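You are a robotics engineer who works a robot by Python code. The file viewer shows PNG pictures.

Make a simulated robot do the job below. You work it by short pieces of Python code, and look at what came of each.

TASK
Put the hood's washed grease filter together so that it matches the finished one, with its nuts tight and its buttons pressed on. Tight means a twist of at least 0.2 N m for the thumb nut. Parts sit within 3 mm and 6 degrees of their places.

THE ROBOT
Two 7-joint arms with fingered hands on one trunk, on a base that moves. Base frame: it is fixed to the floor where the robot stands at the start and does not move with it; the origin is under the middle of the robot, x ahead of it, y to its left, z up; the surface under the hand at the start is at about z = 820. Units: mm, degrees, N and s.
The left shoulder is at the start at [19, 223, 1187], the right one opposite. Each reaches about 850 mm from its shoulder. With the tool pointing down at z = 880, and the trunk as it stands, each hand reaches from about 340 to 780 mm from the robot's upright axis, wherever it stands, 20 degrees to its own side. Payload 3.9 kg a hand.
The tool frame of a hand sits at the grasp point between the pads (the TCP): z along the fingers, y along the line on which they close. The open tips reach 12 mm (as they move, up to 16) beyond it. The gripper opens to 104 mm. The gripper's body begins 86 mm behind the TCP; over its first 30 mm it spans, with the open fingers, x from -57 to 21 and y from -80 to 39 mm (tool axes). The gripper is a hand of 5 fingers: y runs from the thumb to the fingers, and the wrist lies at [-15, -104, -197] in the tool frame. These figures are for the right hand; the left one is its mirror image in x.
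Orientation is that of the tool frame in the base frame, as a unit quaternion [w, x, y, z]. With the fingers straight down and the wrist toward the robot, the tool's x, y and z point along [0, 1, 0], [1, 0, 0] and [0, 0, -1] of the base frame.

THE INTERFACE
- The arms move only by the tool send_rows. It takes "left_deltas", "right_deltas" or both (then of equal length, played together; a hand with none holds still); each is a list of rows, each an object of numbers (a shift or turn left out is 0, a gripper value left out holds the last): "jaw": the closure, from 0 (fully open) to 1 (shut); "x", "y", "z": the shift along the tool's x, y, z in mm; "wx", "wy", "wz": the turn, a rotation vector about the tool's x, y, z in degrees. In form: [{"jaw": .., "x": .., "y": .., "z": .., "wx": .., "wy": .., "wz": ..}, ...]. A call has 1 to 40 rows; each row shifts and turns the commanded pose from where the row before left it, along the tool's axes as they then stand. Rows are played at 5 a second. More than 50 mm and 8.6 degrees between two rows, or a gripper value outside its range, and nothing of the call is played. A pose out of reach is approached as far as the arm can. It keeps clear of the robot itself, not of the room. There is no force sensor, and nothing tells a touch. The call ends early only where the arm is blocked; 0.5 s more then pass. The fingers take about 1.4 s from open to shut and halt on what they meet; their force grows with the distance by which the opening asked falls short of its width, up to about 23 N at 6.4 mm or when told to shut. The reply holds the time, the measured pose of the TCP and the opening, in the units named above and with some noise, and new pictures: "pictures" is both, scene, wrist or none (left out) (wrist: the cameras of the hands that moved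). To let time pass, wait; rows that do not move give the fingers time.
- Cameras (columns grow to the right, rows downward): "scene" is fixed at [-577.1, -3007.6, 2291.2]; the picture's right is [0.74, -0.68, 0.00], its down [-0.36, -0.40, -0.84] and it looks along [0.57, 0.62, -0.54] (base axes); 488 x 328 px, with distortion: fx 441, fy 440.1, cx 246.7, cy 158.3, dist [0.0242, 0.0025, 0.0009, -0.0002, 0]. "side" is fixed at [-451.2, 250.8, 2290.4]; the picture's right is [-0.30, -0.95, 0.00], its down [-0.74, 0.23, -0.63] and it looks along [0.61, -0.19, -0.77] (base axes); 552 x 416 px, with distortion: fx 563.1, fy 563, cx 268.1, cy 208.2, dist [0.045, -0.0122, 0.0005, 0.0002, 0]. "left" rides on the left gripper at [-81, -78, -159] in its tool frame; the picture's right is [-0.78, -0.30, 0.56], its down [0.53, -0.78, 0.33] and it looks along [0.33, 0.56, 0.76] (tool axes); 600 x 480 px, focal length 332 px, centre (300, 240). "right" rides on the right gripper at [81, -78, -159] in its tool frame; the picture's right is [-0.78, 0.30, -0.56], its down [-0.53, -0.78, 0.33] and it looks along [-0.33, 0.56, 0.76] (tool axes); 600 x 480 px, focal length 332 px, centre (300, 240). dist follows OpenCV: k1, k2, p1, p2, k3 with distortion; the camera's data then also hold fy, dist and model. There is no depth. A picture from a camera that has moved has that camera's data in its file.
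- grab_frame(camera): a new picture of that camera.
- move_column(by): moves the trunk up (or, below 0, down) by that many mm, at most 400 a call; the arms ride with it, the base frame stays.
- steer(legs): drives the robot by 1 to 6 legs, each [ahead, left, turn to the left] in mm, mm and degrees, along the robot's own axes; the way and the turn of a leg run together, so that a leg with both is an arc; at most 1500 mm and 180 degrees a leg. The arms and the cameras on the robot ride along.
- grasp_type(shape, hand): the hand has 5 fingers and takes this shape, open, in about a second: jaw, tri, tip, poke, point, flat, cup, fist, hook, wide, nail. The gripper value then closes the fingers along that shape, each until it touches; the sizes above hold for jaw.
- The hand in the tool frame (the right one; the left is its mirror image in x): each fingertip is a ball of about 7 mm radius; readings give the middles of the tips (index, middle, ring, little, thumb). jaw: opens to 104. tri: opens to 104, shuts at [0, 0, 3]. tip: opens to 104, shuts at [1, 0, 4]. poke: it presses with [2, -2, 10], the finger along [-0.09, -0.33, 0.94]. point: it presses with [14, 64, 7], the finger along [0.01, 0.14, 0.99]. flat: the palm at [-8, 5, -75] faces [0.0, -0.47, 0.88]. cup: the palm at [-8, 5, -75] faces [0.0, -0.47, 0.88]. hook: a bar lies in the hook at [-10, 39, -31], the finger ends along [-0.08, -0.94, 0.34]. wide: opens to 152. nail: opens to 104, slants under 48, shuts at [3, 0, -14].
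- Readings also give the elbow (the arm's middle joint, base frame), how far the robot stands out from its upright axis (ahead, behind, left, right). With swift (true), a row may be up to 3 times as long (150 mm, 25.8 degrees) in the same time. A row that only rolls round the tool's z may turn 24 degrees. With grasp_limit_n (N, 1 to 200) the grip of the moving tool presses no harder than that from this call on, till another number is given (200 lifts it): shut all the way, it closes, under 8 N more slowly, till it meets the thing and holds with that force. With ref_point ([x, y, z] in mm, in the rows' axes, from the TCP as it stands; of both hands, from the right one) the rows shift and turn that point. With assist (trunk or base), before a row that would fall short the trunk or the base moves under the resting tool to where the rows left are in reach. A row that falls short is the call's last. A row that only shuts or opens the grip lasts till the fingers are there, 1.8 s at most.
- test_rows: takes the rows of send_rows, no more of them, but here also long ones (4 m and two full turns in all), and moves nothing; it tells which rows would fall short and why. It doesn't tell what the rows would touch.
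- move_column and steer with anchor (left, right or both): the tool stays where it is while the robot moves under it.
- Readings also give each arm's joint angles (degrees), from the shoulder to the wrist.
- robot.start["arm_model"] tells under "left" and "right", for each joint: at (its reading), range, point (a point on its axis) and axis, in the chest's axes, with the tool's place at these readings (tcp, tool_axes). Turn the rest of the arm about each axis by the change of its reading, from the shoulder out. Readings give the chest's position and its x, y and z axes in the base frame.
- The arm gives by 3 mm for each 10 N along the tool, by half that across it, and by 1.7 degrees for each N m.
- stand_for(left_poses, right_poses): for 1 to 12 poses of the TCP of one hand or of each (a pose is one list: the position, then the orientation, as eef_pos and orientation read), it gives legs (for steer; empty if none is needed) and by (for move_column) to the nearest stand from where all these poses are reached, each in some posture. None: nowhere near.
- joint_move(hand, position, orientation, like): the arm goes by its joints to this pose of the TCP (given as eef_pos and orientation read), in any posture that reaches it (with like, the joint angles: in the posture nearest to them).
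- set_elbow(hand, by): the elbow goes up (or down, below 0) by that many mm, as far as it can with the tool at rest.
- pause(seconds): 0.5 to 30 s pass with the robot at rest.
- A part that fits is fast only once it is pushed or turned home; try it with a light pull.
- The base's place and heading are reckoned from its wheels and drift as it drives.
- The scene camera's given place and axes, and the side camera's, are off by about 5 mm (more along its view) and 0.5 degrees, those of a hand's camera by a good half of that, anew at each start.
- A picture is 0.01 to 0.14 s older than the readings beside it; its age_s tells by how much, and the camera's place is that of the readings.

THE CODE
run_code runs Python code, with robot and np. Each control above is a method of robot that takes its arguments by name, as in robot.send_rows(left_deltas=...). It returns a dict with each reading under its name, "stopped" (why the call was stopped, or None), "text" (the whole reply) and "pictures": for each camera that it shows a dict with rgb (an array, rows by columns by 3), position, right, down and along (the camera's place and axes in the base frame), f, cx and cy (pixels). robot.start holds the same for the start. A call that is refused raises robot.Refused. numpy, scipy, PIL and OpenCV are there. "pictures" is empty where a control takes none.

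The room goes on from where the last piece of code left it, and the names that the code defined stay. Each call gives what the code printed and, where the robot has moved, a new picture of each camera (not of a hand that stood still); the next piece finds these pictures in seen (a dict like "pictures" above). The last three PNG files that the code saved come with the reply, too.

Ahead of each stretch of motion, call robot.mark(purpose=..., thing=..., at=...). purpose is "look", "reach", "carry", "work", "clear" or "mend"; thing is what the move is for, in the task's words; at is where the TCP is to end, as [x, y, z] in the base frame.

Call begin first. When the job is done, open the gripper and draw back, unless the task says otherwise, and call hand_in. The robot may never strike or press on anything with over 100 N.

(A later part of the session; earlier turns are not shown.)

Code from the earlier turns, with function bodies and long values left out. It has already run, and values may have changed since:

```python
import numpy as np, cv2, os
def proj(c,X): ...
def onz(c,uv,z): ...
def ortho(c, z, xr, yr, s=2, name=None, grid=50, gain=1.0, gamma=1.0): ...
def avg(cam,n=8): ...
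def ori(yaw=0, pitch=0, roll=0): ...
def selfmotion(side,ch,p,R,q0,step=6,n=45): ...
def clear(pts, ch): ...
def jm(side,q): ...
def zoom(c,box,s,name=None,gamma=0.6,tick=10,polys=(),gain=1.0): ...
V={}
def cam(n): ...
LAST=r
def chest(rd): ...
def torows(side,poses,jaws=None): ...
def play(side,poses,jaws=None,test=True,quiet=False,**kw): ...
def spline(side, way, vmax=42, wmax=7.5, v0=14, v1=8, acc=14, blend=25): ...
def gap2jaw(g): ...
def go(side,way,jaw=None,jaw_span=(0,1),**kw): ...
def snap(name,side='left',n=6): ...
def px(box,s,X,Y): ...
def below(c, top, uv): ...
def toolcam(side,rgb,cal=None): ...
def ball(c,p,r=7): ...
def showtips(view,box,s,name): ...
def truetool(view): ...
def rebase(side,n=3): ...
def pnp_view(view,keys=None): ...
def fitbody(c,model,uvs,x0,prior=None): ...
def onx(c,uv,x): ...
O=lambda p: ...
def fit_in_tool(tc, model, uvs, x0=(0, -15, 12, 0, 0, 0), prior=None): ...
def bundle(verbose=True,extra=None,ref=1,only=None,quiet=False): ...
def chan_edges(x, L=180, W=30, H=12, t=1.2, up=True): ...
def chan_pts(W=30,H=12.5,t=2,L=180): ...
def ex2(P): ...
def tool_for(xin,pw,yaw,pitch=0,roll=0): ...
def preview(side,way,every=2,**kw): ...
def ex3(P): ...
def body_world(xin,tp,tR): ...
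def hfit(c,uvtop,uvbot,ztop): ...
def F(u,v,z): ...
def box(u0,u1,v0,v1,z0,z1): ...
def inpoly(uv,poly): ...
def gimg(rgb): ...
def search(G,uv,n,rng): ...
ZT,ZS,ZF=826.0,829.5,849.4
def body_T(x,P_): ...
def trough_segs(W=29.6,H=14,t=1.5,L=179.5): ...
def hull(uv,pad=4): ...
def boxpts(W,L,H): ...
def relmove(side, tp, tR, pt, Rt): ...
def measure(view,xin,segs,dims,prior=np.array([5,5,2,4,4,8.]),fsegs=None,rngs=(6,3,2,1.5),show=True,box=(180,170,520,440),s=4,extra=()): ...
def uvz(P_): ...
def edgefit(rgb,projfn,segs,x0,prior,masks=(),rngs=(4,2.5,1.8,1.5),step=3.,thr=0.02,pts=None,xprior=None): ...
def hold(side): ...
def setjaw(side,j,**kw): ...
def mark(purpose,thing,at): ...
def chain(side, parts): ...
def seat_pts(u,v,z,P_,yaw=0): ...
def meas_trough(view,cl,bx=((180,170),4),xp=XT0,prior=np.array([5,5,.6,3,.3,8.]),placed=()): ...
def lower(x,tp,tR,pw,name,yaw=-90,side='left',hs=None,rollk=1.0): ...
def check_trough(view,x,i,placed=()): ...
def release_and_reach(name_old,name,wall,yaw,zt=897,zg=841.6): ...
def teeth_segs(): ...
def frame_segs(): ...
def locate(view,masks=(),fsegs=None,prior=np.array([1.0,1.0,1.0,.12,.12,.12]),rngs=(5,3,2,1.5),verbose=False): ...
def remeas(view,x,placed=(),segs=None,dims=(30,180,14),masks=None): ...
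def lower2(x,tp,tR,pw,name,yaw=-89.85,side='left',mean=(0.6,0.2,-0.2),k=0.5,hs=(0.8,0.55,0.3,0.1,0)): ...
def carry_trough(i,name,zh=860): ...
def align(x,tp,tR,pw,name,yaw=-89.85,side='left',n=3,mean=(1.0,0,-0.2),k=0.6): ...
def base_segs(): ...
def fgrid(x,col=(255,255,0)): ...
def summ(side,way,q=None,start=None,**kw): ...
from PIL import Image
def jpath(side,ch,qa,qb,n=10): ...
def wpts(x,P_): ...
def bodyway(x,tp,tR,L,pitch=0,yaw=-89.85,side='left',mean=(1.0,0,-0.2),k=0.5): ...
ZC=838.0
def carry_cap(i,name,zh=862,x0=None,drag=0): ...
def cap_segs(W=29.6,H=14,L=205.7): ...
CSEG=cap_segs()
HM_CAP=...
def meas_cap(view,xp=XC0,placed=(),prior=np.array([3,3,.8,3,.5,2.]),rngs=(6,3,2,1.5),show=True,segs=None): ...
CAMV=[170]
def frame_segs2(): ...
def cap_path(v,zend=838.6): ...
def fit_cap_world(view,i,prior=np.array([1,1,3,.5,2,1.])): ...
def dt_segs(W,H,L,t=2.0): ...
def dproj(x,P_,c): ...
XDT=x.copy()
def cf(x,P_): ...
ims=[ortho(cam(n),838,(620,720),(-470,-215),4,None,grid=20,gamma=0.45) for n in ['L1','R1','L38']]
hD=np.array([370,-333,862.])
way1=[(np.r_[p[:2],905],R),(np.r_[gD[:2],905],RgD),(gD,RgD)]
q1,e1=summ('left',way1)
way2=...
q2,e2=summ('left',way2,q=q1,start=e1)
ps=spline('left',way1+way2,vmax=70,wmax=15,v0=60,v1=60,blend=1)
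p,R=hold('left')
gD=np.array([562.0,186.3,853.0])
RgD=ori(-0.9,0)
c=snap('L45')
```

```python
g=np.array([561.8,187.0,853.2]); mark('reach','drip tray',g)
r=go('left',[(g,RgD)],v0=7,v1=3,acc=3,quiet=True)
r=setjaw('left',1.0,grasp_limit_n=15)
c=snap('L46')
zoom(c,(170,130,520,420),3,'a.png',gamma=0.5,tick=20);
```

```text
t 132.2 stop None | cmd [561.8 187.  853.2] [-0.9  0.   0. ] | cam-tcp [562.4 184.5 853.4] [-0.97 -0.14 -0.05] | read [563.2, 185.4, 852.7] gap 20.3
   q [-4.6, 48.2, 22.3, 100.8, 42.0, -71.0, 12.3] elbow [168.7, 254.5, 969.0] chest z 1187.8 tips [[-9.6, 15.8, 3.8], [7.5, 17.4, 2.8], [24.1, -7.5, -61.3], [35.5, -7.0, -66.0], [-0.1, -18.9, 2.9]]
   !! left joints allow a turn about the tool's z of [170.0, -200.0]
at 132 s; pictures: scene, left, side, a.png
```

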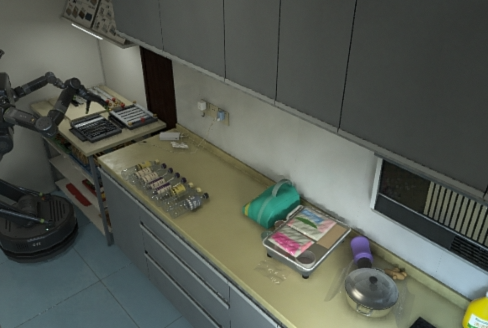

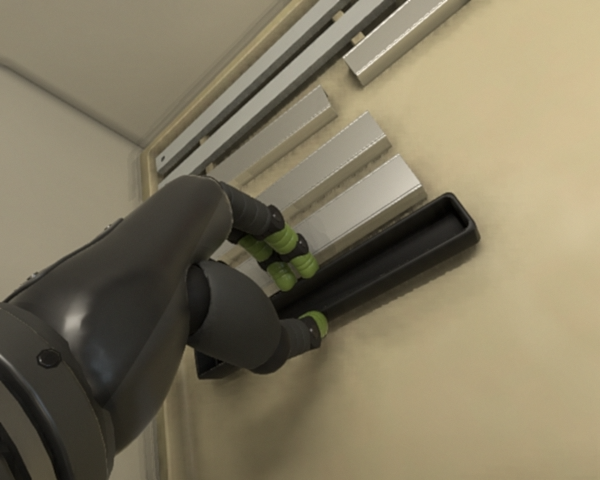

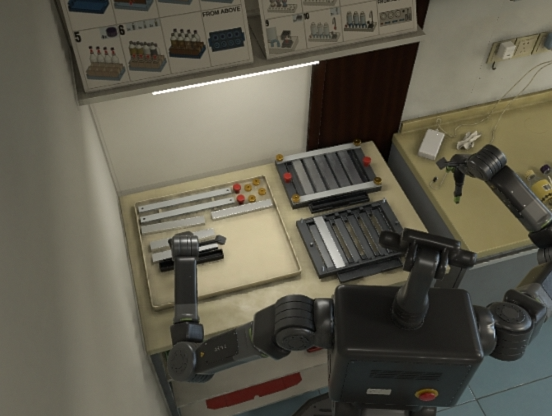

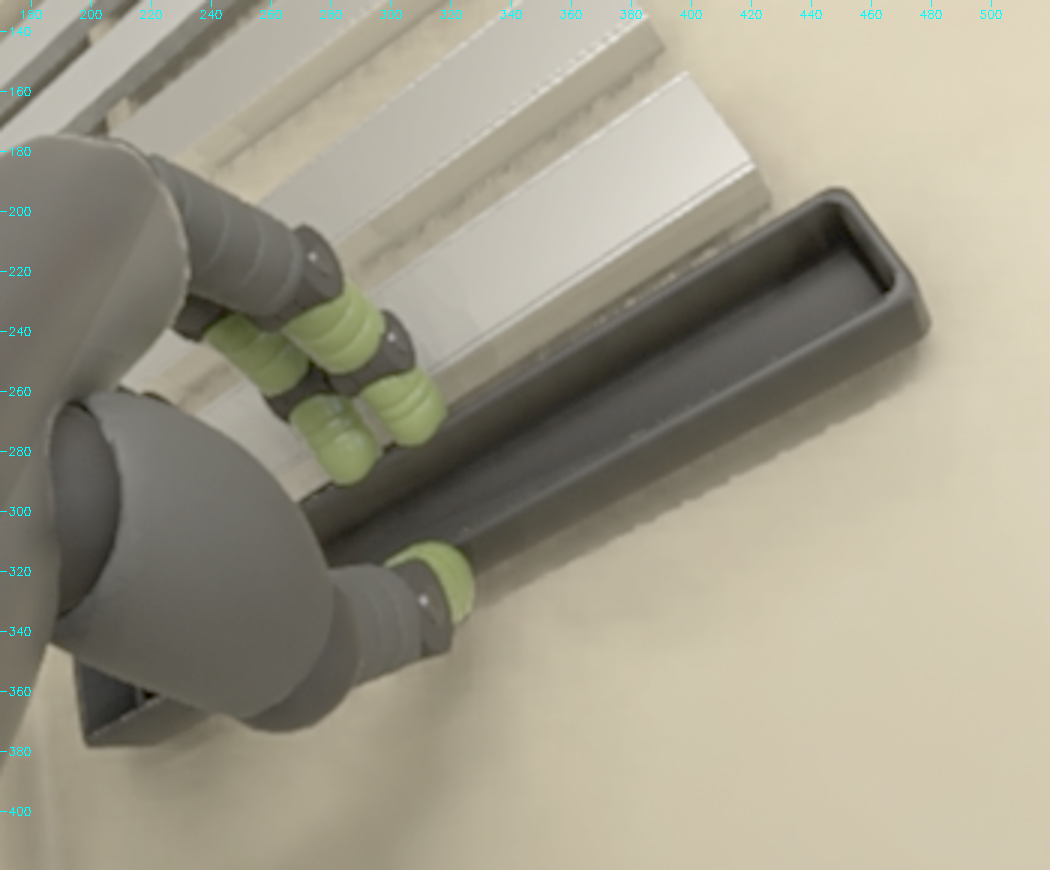

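```python
tc=toolcam('left',V['L46']['rgb'])
def dt_segs2(W,H,L):
    l=L/2
    return [([W/2,-l+6,H],[W/2,l-6,H]),([-W/2,-l+6,0],[-W/2,l-6,0]),([-W/2+5,-l,H],[W/2-5,-l,H]),([-W/2+5,l,H],[W/2-5,l,H]),([-W/2+2,-l+8,H],[-W/2+2,l-8,H])]
U=dt_segs2(24,22,198)
for zb in (23,24.7):
    f=lambda x,P_:proj(tc,body_T(np.r_[x[0],x[1],zb,0,0,x[2]],np.array(P_,float)*[x[3]/24,x[5]/198,x[4]/22]))
    x,info=edgefit(tc['rgb'],f,U,np.array([0,-1,0,24,22,198.]),np.array([3,3,3,2,3,4.]),[HM_CAP],step=2,rngs=(5,3,2,1.5)); print(zb,x.round(2),info,'rim z in tool',round(zb-x[4],1))
def circ(cen,r,n=40):
    cen=np.array(cen,float); d=cen-tc['position']; d/=np.linalg.norm(d); a=np.cross(d,[0,0,1]); a/=np.linalg.norm(a); b=np.cross(d,a); t=np.linspace(0,2*np.pi,n)
    return cen+r*(np.cos(t)[:,None]*a+np.sin(t)[:,None]*b)
tips=LAST['left_fingertips']
pol=[(circ(tips[i],7),(255,0,0)) for i in (0,1,4)]+[(body_T(np.r_[x[0],x[1],zb,0,0,x[2]],np.array(s_,float)*[x[3]/24,x[5]/198,x[4]/22]),(0,255,255)) for s_ in U]
a=zoom(tc,(255,235,345,350),6,None,gamma=0.5,polys=pol); b=zoom(tc,(255,235,345,350),6,None,gamma=0.5)
Image.fromarray(np.hstack([a,b])).save('a.png')
```

```text
23 [  3.     1.96   1.33  29.68  17.87 203.36] [(35, 0.08), (54, -0.03), (7, 0.02), (6, 0.03), (50, 0.18)] rim z in tool 5.1
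24.7 [  5.76   3.11   1.29  30.67  13.96 210.01] [(18, 0.03), (55, -0.03), (7, -0.0), (7, 0.04), (49, 0.08)] rim z in tool 10.7
at 132 s; pictures: a.png
```

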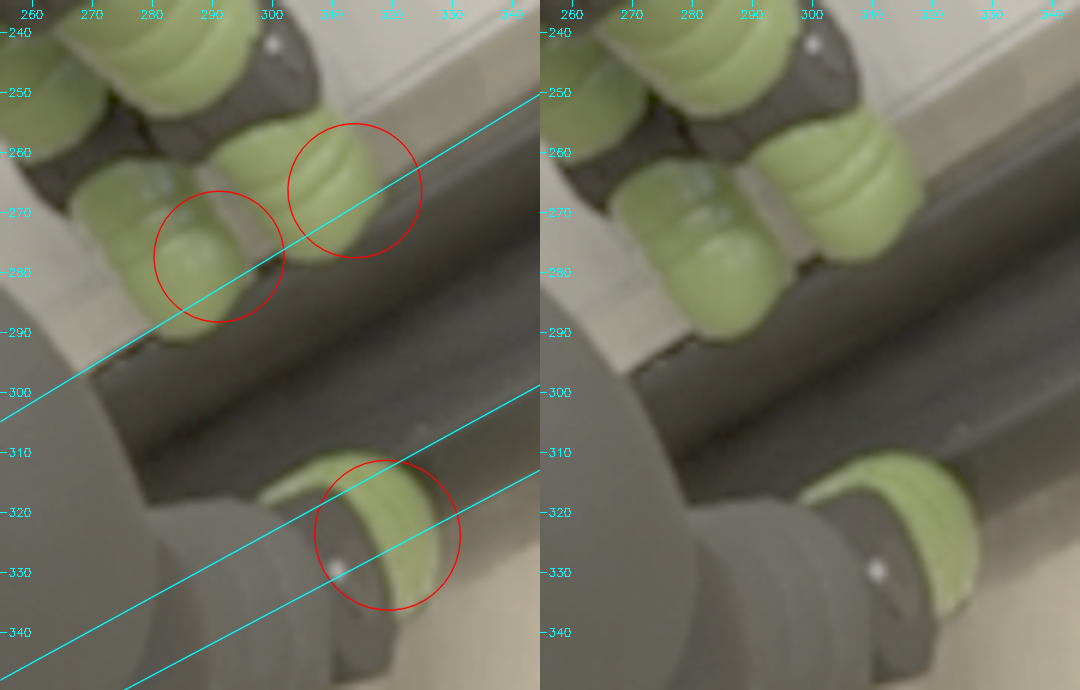

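```python
p,R=hold('left'); hD=np.array([370.8,-332.5,880.]); mark('carry','drip tray',hD)
r=go('left',[(p+[-3,0,28],R)],v0=5,v1=12,acc=5)
c=snap('L47')
a=zoom(cam('L46'),(170,170,500,390),3,None,gamma=0.5,tick=20); b=zoom(c,(170,170,500,390),3,None,gamma=0.5,tick=20)
Image.fromarray(np.vstack([a,b])).save('a.png')
```

```text
t 133.5 stop None | cmd [558.8 187.  881.2] [-0.9  0.   0. ] | cam-tcp [558.1 185.  880.1] [-0.93 -0.04 -0.15] | read [559.3, 187.0, 880.1] gap 19.4
   q [-4.6, 50.1, 24.4, 103.4, 43.8, -74.6, 13.4] elbow [172.9, 261.2, 978.8] chest z 1187.8 tips [[-9.6, 15.8, 3.8], [9.1, 17.6, 4.9], [25.1, -5.2, -65.4], [37.2, -6.1, -70.9], [-0.1, -18.9, 2.9]]
   !! left joints allow a turn about the tool's z of [180.0, -210.0]
at 133 s; pictures: scene, left, side, a.png
```

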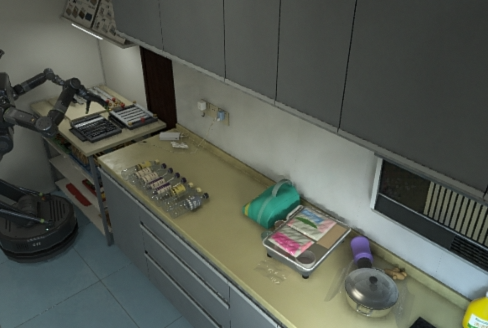

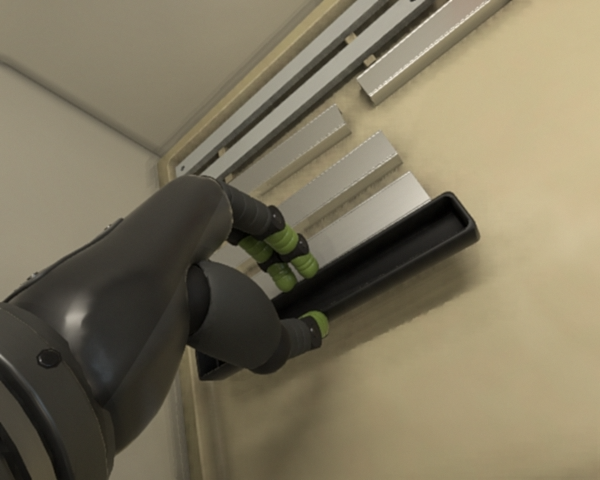

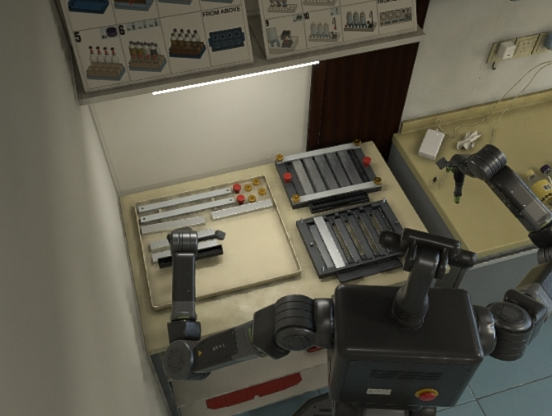

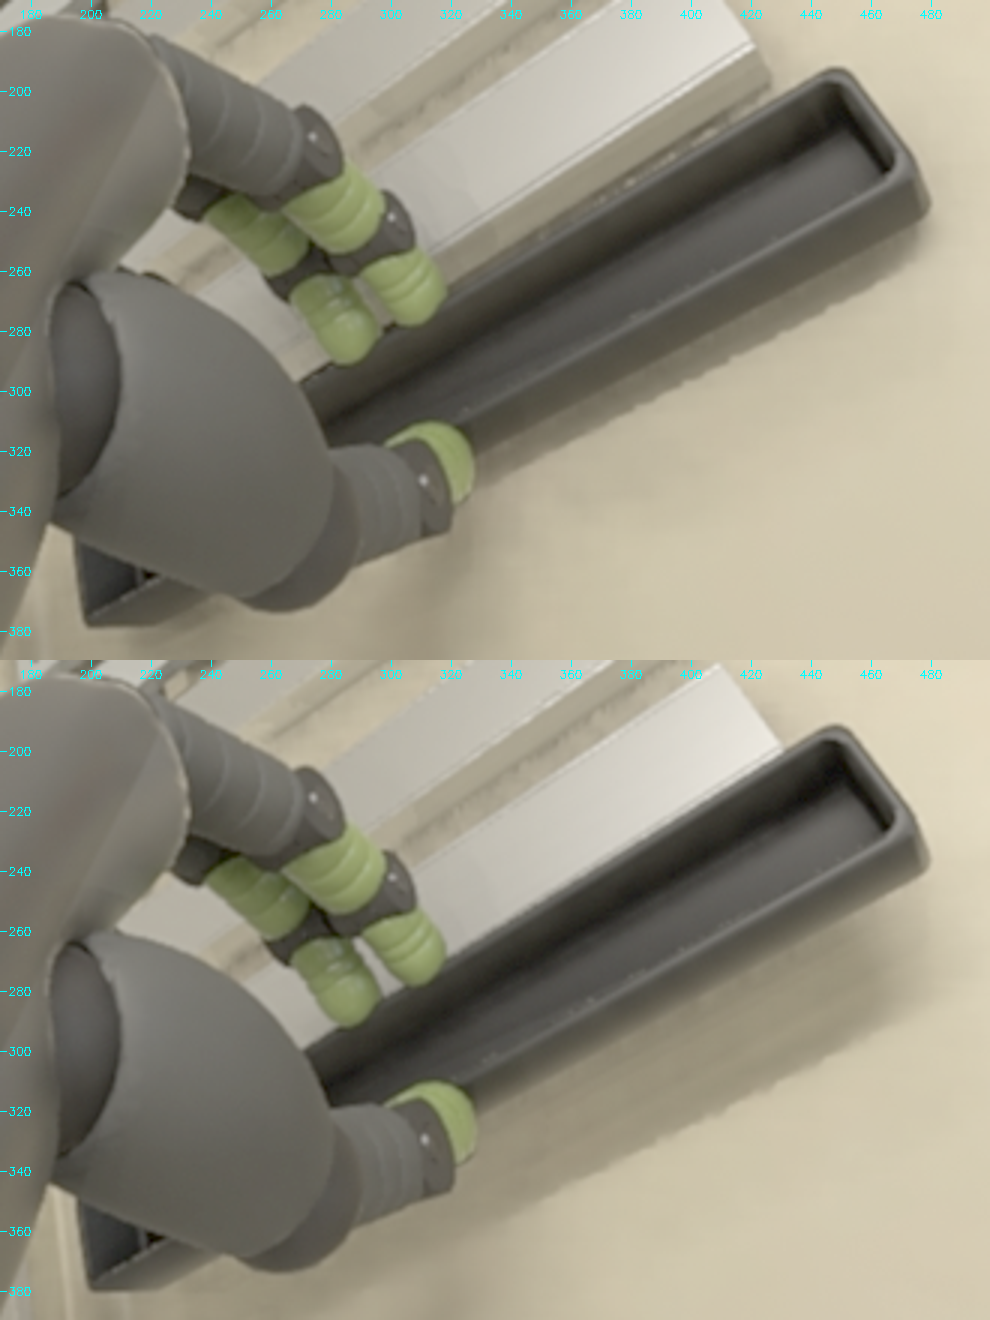

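```python
p,R=hold('left'); hD=np.array([371.5,-332.5,873.]); Rh=ori(1.0,0); mark('carry','drip tray',hD)
way=[(np.array([545,170,915.]),R),(np.array([375,-300,915.]),Rh),(hD+[0,0,22],Rh),(hD,Rh)]
summ('left',way)
r=go('left',way,v0=10,v1=5,acc=8,vmax=38,blend=20)
c=snap('L48')
zoom(c,(120,60,600,460),2.5,'a.png',gamma=0.5,tick=20);
```

```text
rows 17 max y 265.0 end [ 377.  -38. 1044.] clear wall,table,chest [45. 28. 76.] jm 0.0 err 0.0 [  65.   11.  -86.  109.   30. -111.  107.]
t 138.7 stop None | cmd [ 371.5 -332.5  873. ] [1. 0. 0.] | cam-tcp [ 371.  -332.5  869.6] [ 0.85  0.03 -0.03] | read [371.7, -332.2, 869.9] gap 0.0
   q [72.3, 11.6, -93.4, 109.7, 36.1, -106.9, 114.4] elbow [395.4, -39.7, 1075.4] chest z 1186.4 tips [[-8.7, 2.4, 3.8], [10.0, 2.1, 2.6], [24.7, -4.0, -66.6], [37.2, -6.1, -70.9], [0.2, -2.0, 2.1]]
   !! left joints allow a turn about the tool's z of [270.0, -60.0]
at 139 s; pictures: scene, left, side, a.png
```

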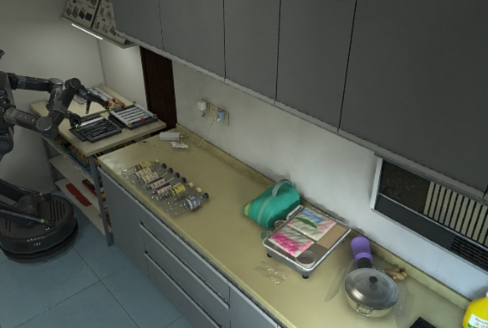

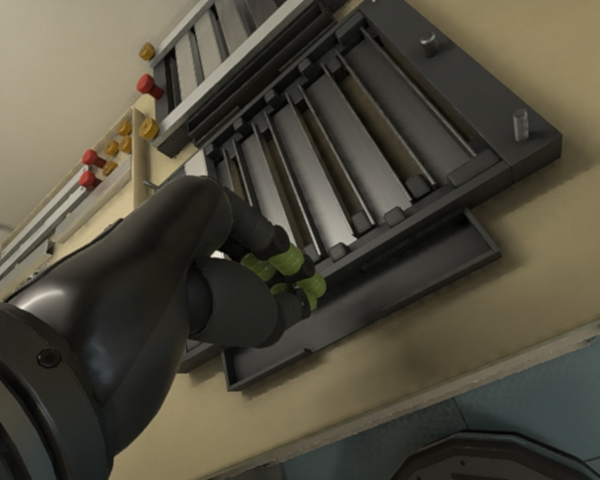

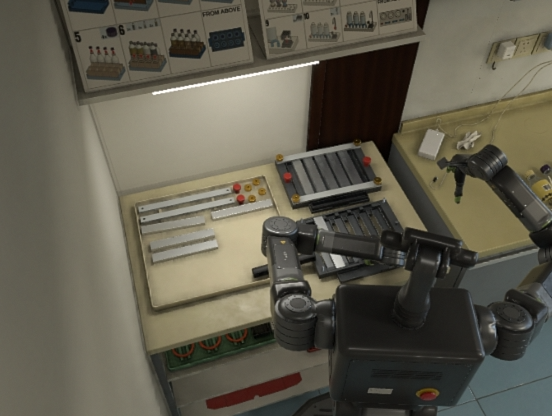

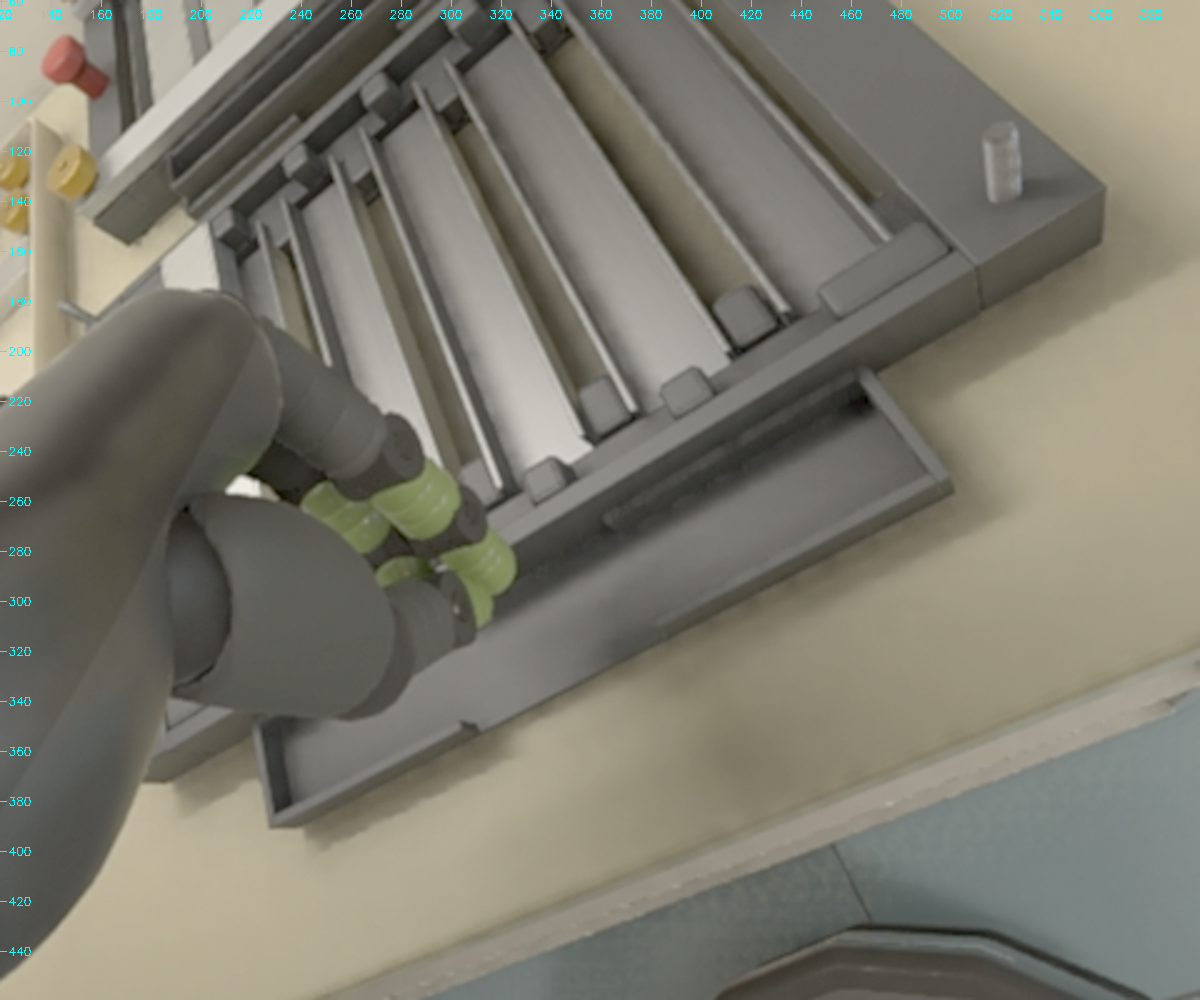

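```python
s=avg('side',12); sc=avg('scene',12)
zoom(s,(220,200,360,310),8,'a.png',gamma=0.6,tick=10)
zoom(sc,(40,95,140,160),10,'b.png',gamma=0.6,tick=10)
for uv in [(252,273),(305,260),(313,257)]: print(uv,onz(s,uv,840).round(1))
print(proj(s,[[400.5,-187.3,870.8],[497.1,-187,863.4],[594.9,-187.1,870.8]]))
```

```text
(252, 273) [455.9  20.2 840. ]
(305, 260) [ 452.9 -149.7  840. ]
(313, 257) [ 456.1 -177.3  840. ]
[[323.13012256 265.01792088]
 [311.82689486 241.61485872]
 [301.53762982 216.73262587]]
at 139 s; pictures: a.png, b.png
```

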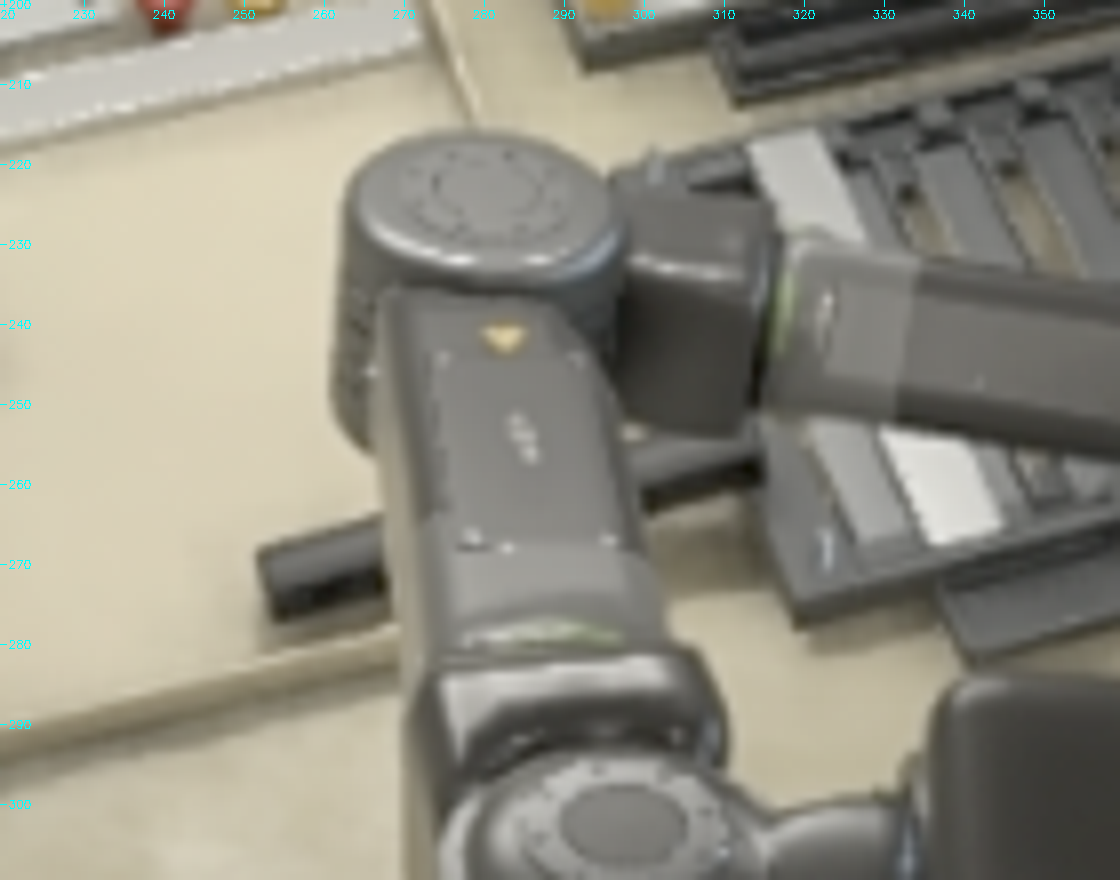

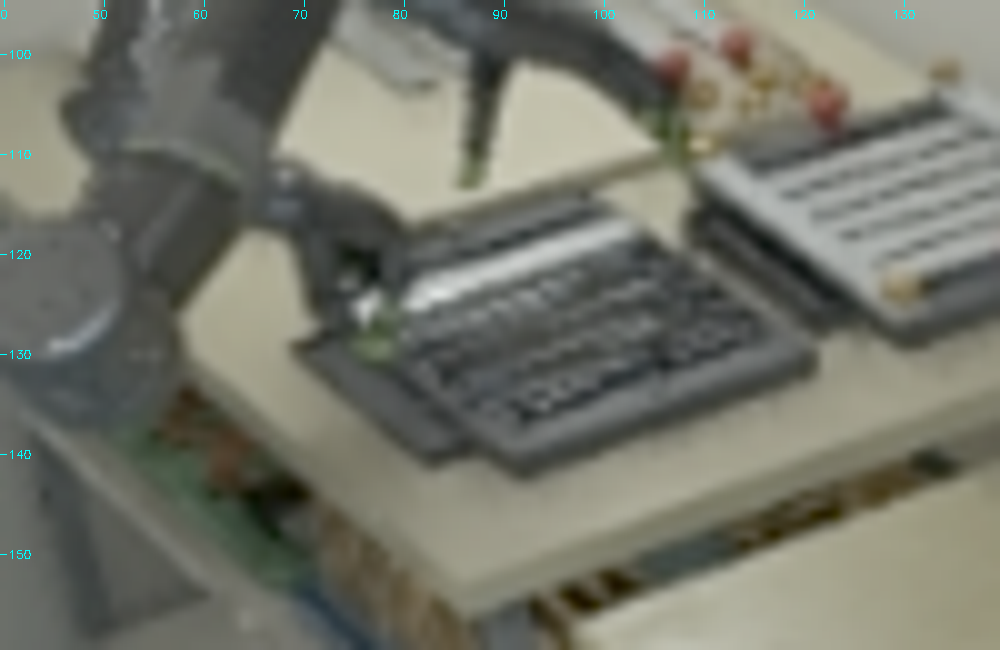

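```python
p,R=hold('left'); m=np.array([470,-70,915.]); mark('mend','drip tray',m)
way=[(p+[5,0,42],R),(m,ori(0,0))]
summ('left',way)
r=go('left',way,jaw=gap2jaw(44),jaw_span=(0.1,0.9),v0=12,v1=8,acc=12,blend=20)
c=snap('L49')
zoom(c,(120,60,600,480),2.5,'a.png',gamma=0.5,tick=20)
s=avg('side',12); zoom(s,(220,200,360,310),7,'b.png',gamma=0.6,tick=10);
```

```text
rows 10 max y 243.0 end [ 323.  243. 1147.] clear wall,table,chest [ 67. 169.  84.] jm 6.0 err 0.0 [ 76.  66. -89. 132.  39. -83.  90.]
t 141.9 stop None | cmd [470. -70. 915.] [0. 0. 0.] | cam-tcp [467.  -72.3 914.6] [-0.26 -0.01 -0.22] | read [467.7, -72.5, 914.0] gap 41.9
   q [86.1, 65.9, -100.9, 132.2, 39.7, -79.9, 94.1] elbow [326.8, 238.9, 1168.0] chest z 1188.5 tips [[-9.3, 29.1, 3.8], [8.6, 28.9, 3.7], [25.1, -7.3, -54.9], [36.5, -8.0, -62.7], [1.0, -30.5, 3.2]]
   !! left joints allow a turn about the tool's z of [250.0, -80.0]
at 142 s; pictures: scene, left, side, a.png, b.png
```

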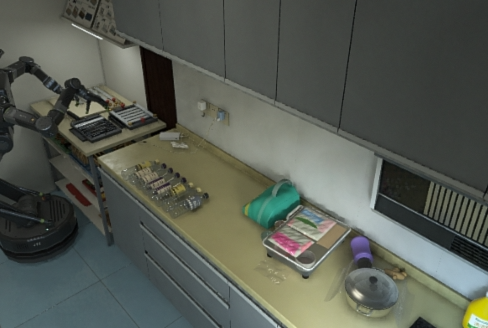

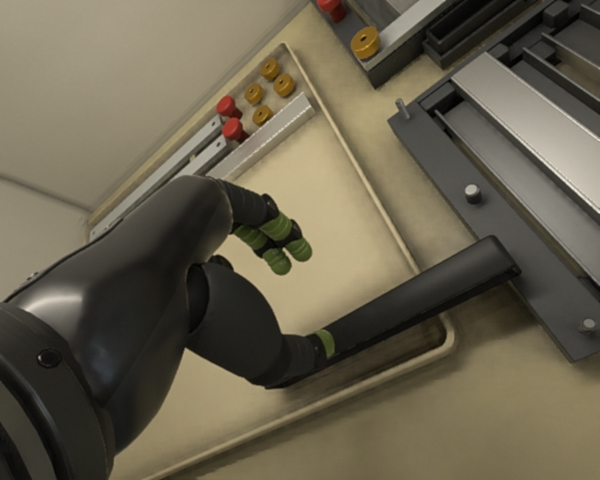

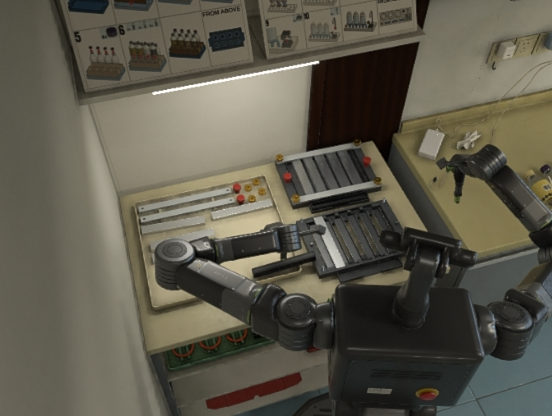

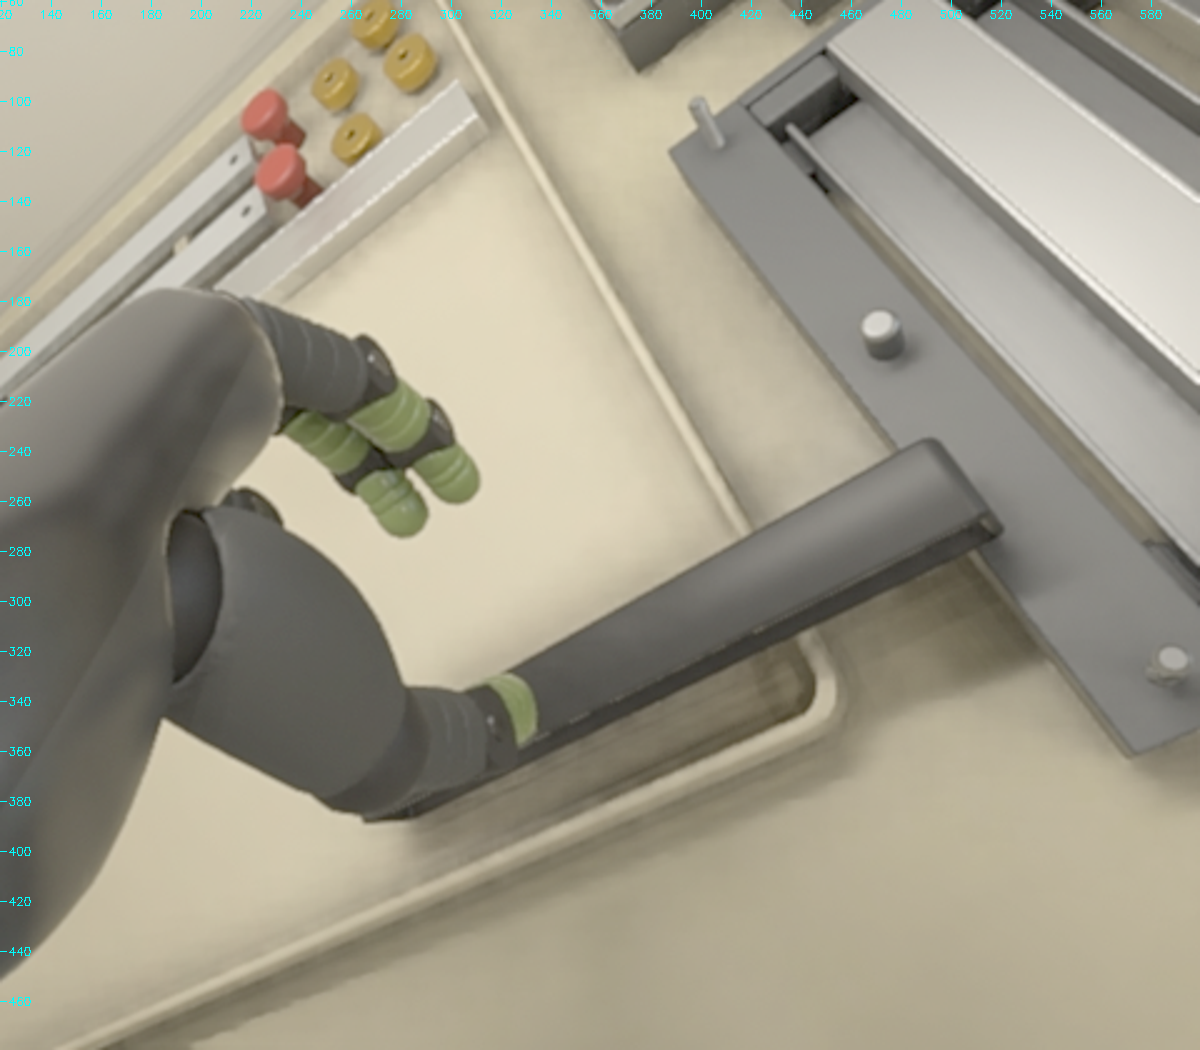

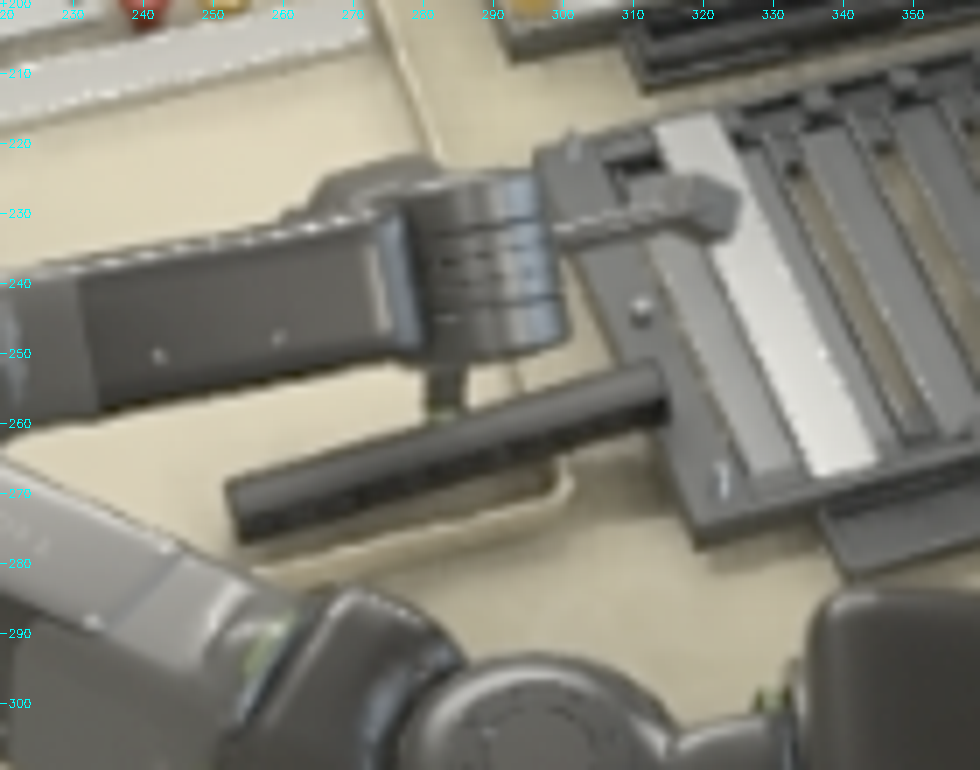

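```python
c=cam('L49'); CAMV[0]=uvz(c['position'])[1]; print(CAMV,c['position'])
zoom(c,(440,215,540,305),9,'a.png',gamma=0.45,tick=10)
zoom(c,(250,320,350,400),9,'b.png',gamma=0.45,tick=10)
pol=[(np.array(s_),(0,255,0)) for s_ in [(F(-109,159.4,ZF),F(109,159.4,ZF)),(F(-109,159.4,ZF),F(-109,100,ZF)),(F(109,159.4,ZF),F(109,100,ZF)),(F(-103,131.8,ZF),F(103,131.8,ZF))]]+[(seat_pts(0.2,87.5,ZC,s_),(0,128,255)) for s_ in CSEG[:1]+CSEG[2:4]+CSEG[6:]]
zoom(c,(360,20,600,380),3,'c.png',gamma=0.5,tick=20,polys=pol);
```

```text
[np.float64(180.58)] [ 382.68633322 -151.87783614 1080.73673033]
at 142 s; pictures: a.png, b.png, c.png
```

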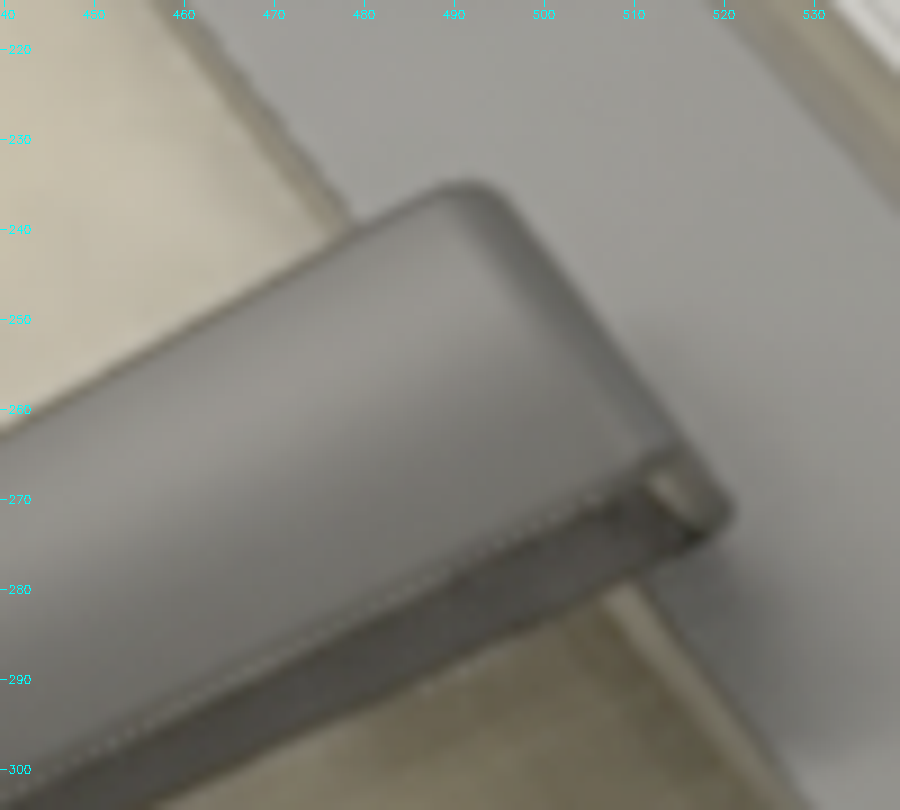

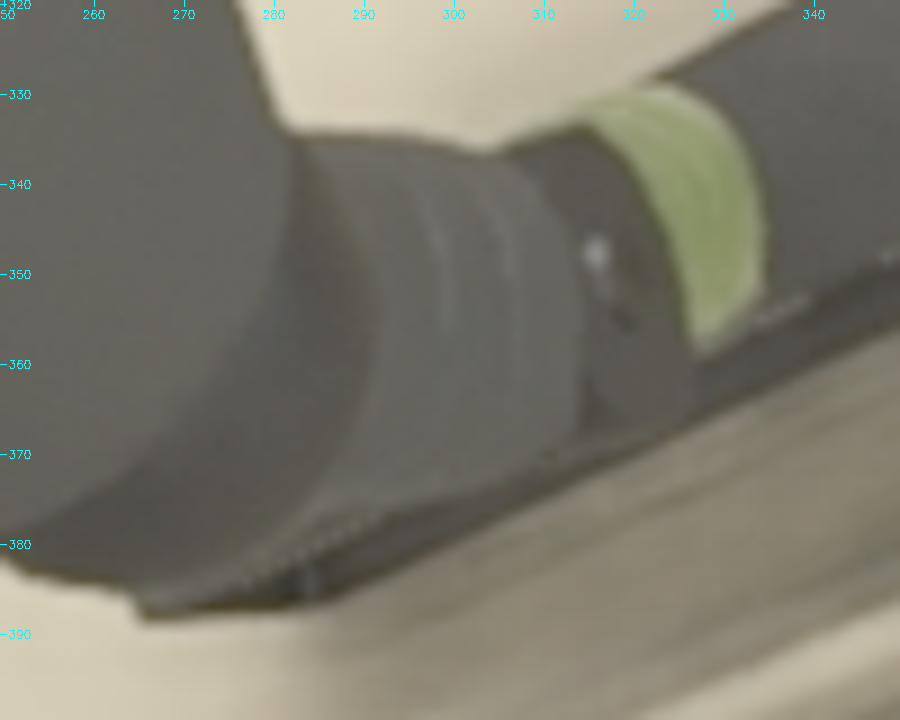

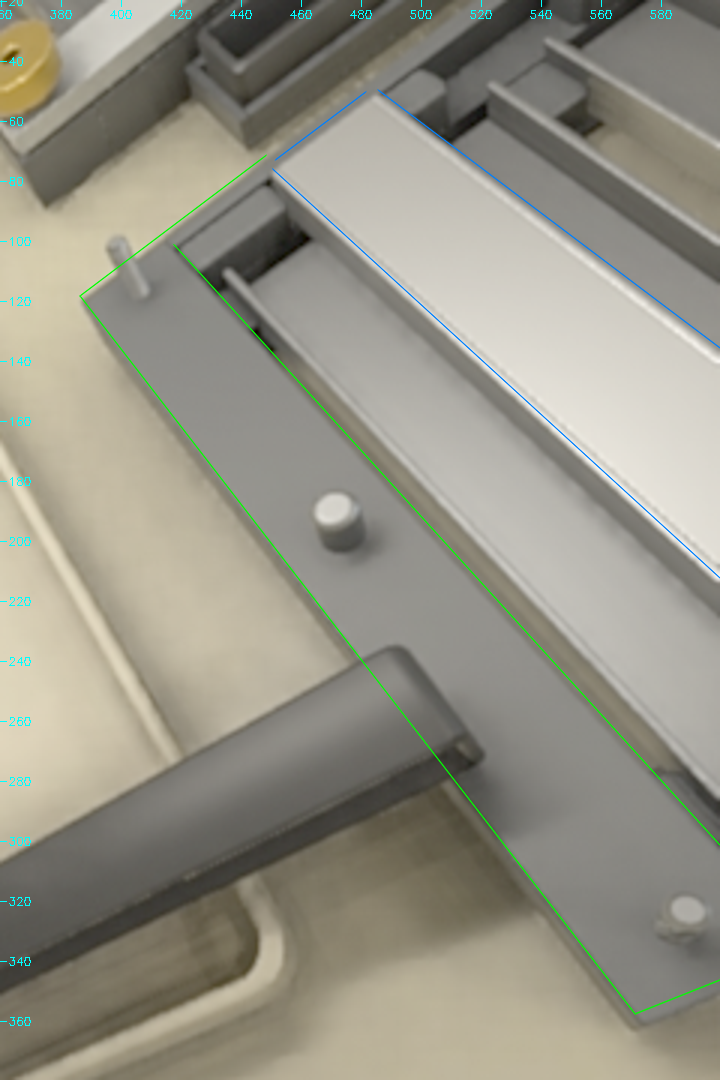

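```python
for nm,uv,z in [('R low rim',(521.5,273.3),850.3),('R up rim',(514.5,264),875),('R up far',(492.5,232.5),875),('L up rim',(265,389),853.6),('L low rim',(284.5,387.3),828.8)]:
    print(nm,onz(c,uv,z).round(1))
ch=chest(LAST); q0=np.array(LAST['left_joint angles'])
gp=np.array([492,-82,862.]); 
q1,e1=summ('left',[(gp,ori(0))])
hD=np.array([358,-333,858.])
way=[(gp+[0,0,55],ori(0)),(np.array([430,-210,915.]),ori(-90)),(hD+[0,0,45],ori(-179.9)),(hD,ori(-179.9))]
q2,e2=summ('left',way,q=q1,start=e1)
ps=spline('left',[(gp,ori(0))]+way,vmax=60,wmax=15,v0=60,v1=60,blend=1); print(len(ps))
print(robot.test_rows(left_deltas=torows('left',ps,None))['text'])
for q,pts in selfmotion('left',ch,hD,ori(-179.9),q2)[::2]:
    if jm('left',q)>-3: print(q.round(),pts[3].round(),np.round(clear(pts,ch)),round(jm('left',q)))
```

```text
R low rim [ 437.  -179.8  850.3]
R up rim [ 437.1 -177.   875. ]
R up far [ 458.5 -178.4  875. ]
L up rim [445.6  19.5 853.6]
L low rim [446.1  17.9 828.8]
rows 4 max y 236.0 end [ 344.  219. 1149.] clear wall,table,chest [ 74. 144. 169.] jm 14.0 err 0.0 [  81.   60. -104.  123.   34.  -74.   96.]
rows 29 max y 233.0 end [ 399.  -60. 1125.] clear wall,table,chest [ 77. 140.  82.] jm 17.0 err 0.0 [  81.    9.  -98.   69.  120.  -85. -104.]
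15
every row is in reach
left fingertips at the last pose, as now bent (base frame): [[328.0, -325.0, 853.0], [328.0, -343.0, 853.0], [364.0, -359.0, 912.0], [365.0, -371.0, 919.0], [387.0, -333.0, 854.0]]
[ 102.   -2. -137.   69.  161.  -69. -124.] [ 384. -114. 1231.] [317. 140.  62.] 3
[  99.    1. -130.   69.  153.  -70. -120.] [ 392. -100. 1215.] [315. 140.  69.] 11
[  95.    4. -123.   69.  145.  -73. -116.] [ 397.  -88. 1197.] [312. 140.  74.] 19
[  91.    6. -116.   69.  138.  -76. -112.] [ 400.  -78. 1178.] [310. 140.  78.] 26
[  87.    7. -109.   69.  131.  -79. -109.] [ 402.  -69. 1157.] [308. 140.  81.] 30
[  83.    9. -102.   69.  124.  -83. -106.] [ 401.  -62. 1136.] [307. 140.  82.] 32
[  79.    9.  -95.   69.  117.  -87. -103.] [ 397.  -58. 1114.] [306. 140.  81.] 28
[  74.    9.  -87.   69.  110.  -91. -101.] [ 392.  -55. 1091.] [306. 140.  79.] 24
[  70.    9.  -79.   69.  104.  -96. -100.] [ 384.  -56. 1070.] [306. 140.  75.] 19
[  65.    8.  -72.   69.   97. -101.  -99.] [ 374.  -58. 1049.] [306. 134.  70.] 14
[  61.    6.  -64.   69.   91. -105.  -99.] [ 362.  -63. 1029.] [307. 114.  62.] 10
[  57.    4.  -57.   69.   84. -110.  -99.] [ 349.  -70. 1011.] [309.  96.  53.] 5
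[  54.    1.  -50.   69.   77. -115. -100.] [334. -80. 996.] [311.  81.  43.] 0
at 142 s; pictures: scene, side
```

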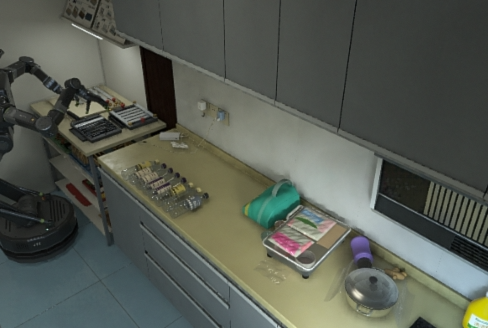

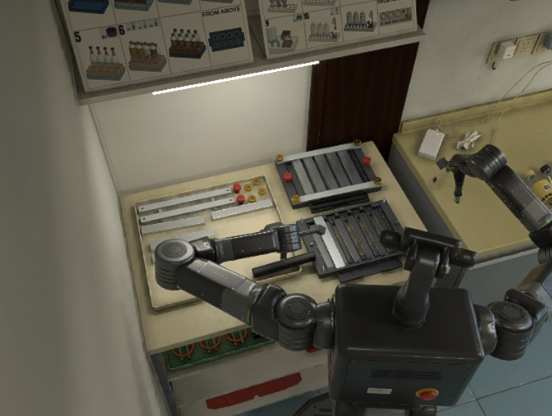

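```python
Rt=ori(-2.5,0,-6.3); th=np.array([1,-30.5,3.2]); piv=np.array([463.3,-80,839.5]); ex=Rt[:,1]; ez=-Rt[:,2]
TH=lambda a,b:(piv+ex*a+ez*b-Rt@th+[1,1.5,0],Rt)
path=[(-35,19),(-29,18.5),(-24,20),(-19,23),(-14,25),(-9,26.5),(-4,27.3),(2,27.6),(7,28),(11,28.5),(12,29)]
mark('mend','drip tray',TH(*path[-1])[0])
ps,js=chain('left',[('way',[TH(-37,45),TH(-36,23)],dict(v0=10,v1=6,acc=6,blend=10))])
ps+=[TH(*a) for a in path]; print(len(ps))
r=play('left',ps)
c=snap('L50')
zoom(c,(120,60,600,480),2.5,'a.png',gamma=0.5,tick=20);
```

```text
16
t 145.5 stop None | cmd [506.9 -77.8 871.6] [-2.5 -0.  -6.3] | cam-tcp [505.2 -79.7 872.5] [-2.39  0.13 -6.51] | read [506.2, -79.5, 871.7] gap 44.2
   q [81.0, 65.9, -102.5, 121.9, 35.1, -63.6, 93.0] elbow [326.3, 244.4, 1159.3] chest z 1189.1 tips [[-9.3, 29.1, 3.8], [8.6, 28.9, 3.7], [25.1, -7.3, -54.9], [36.5, -8.0, -62.7], [0.2, -30.9, 2.8]]
   !! left joints allow a turn about the tool's z of [40.0, -100.0]
at 146 s; pictures: scene, left, side, a.png
```

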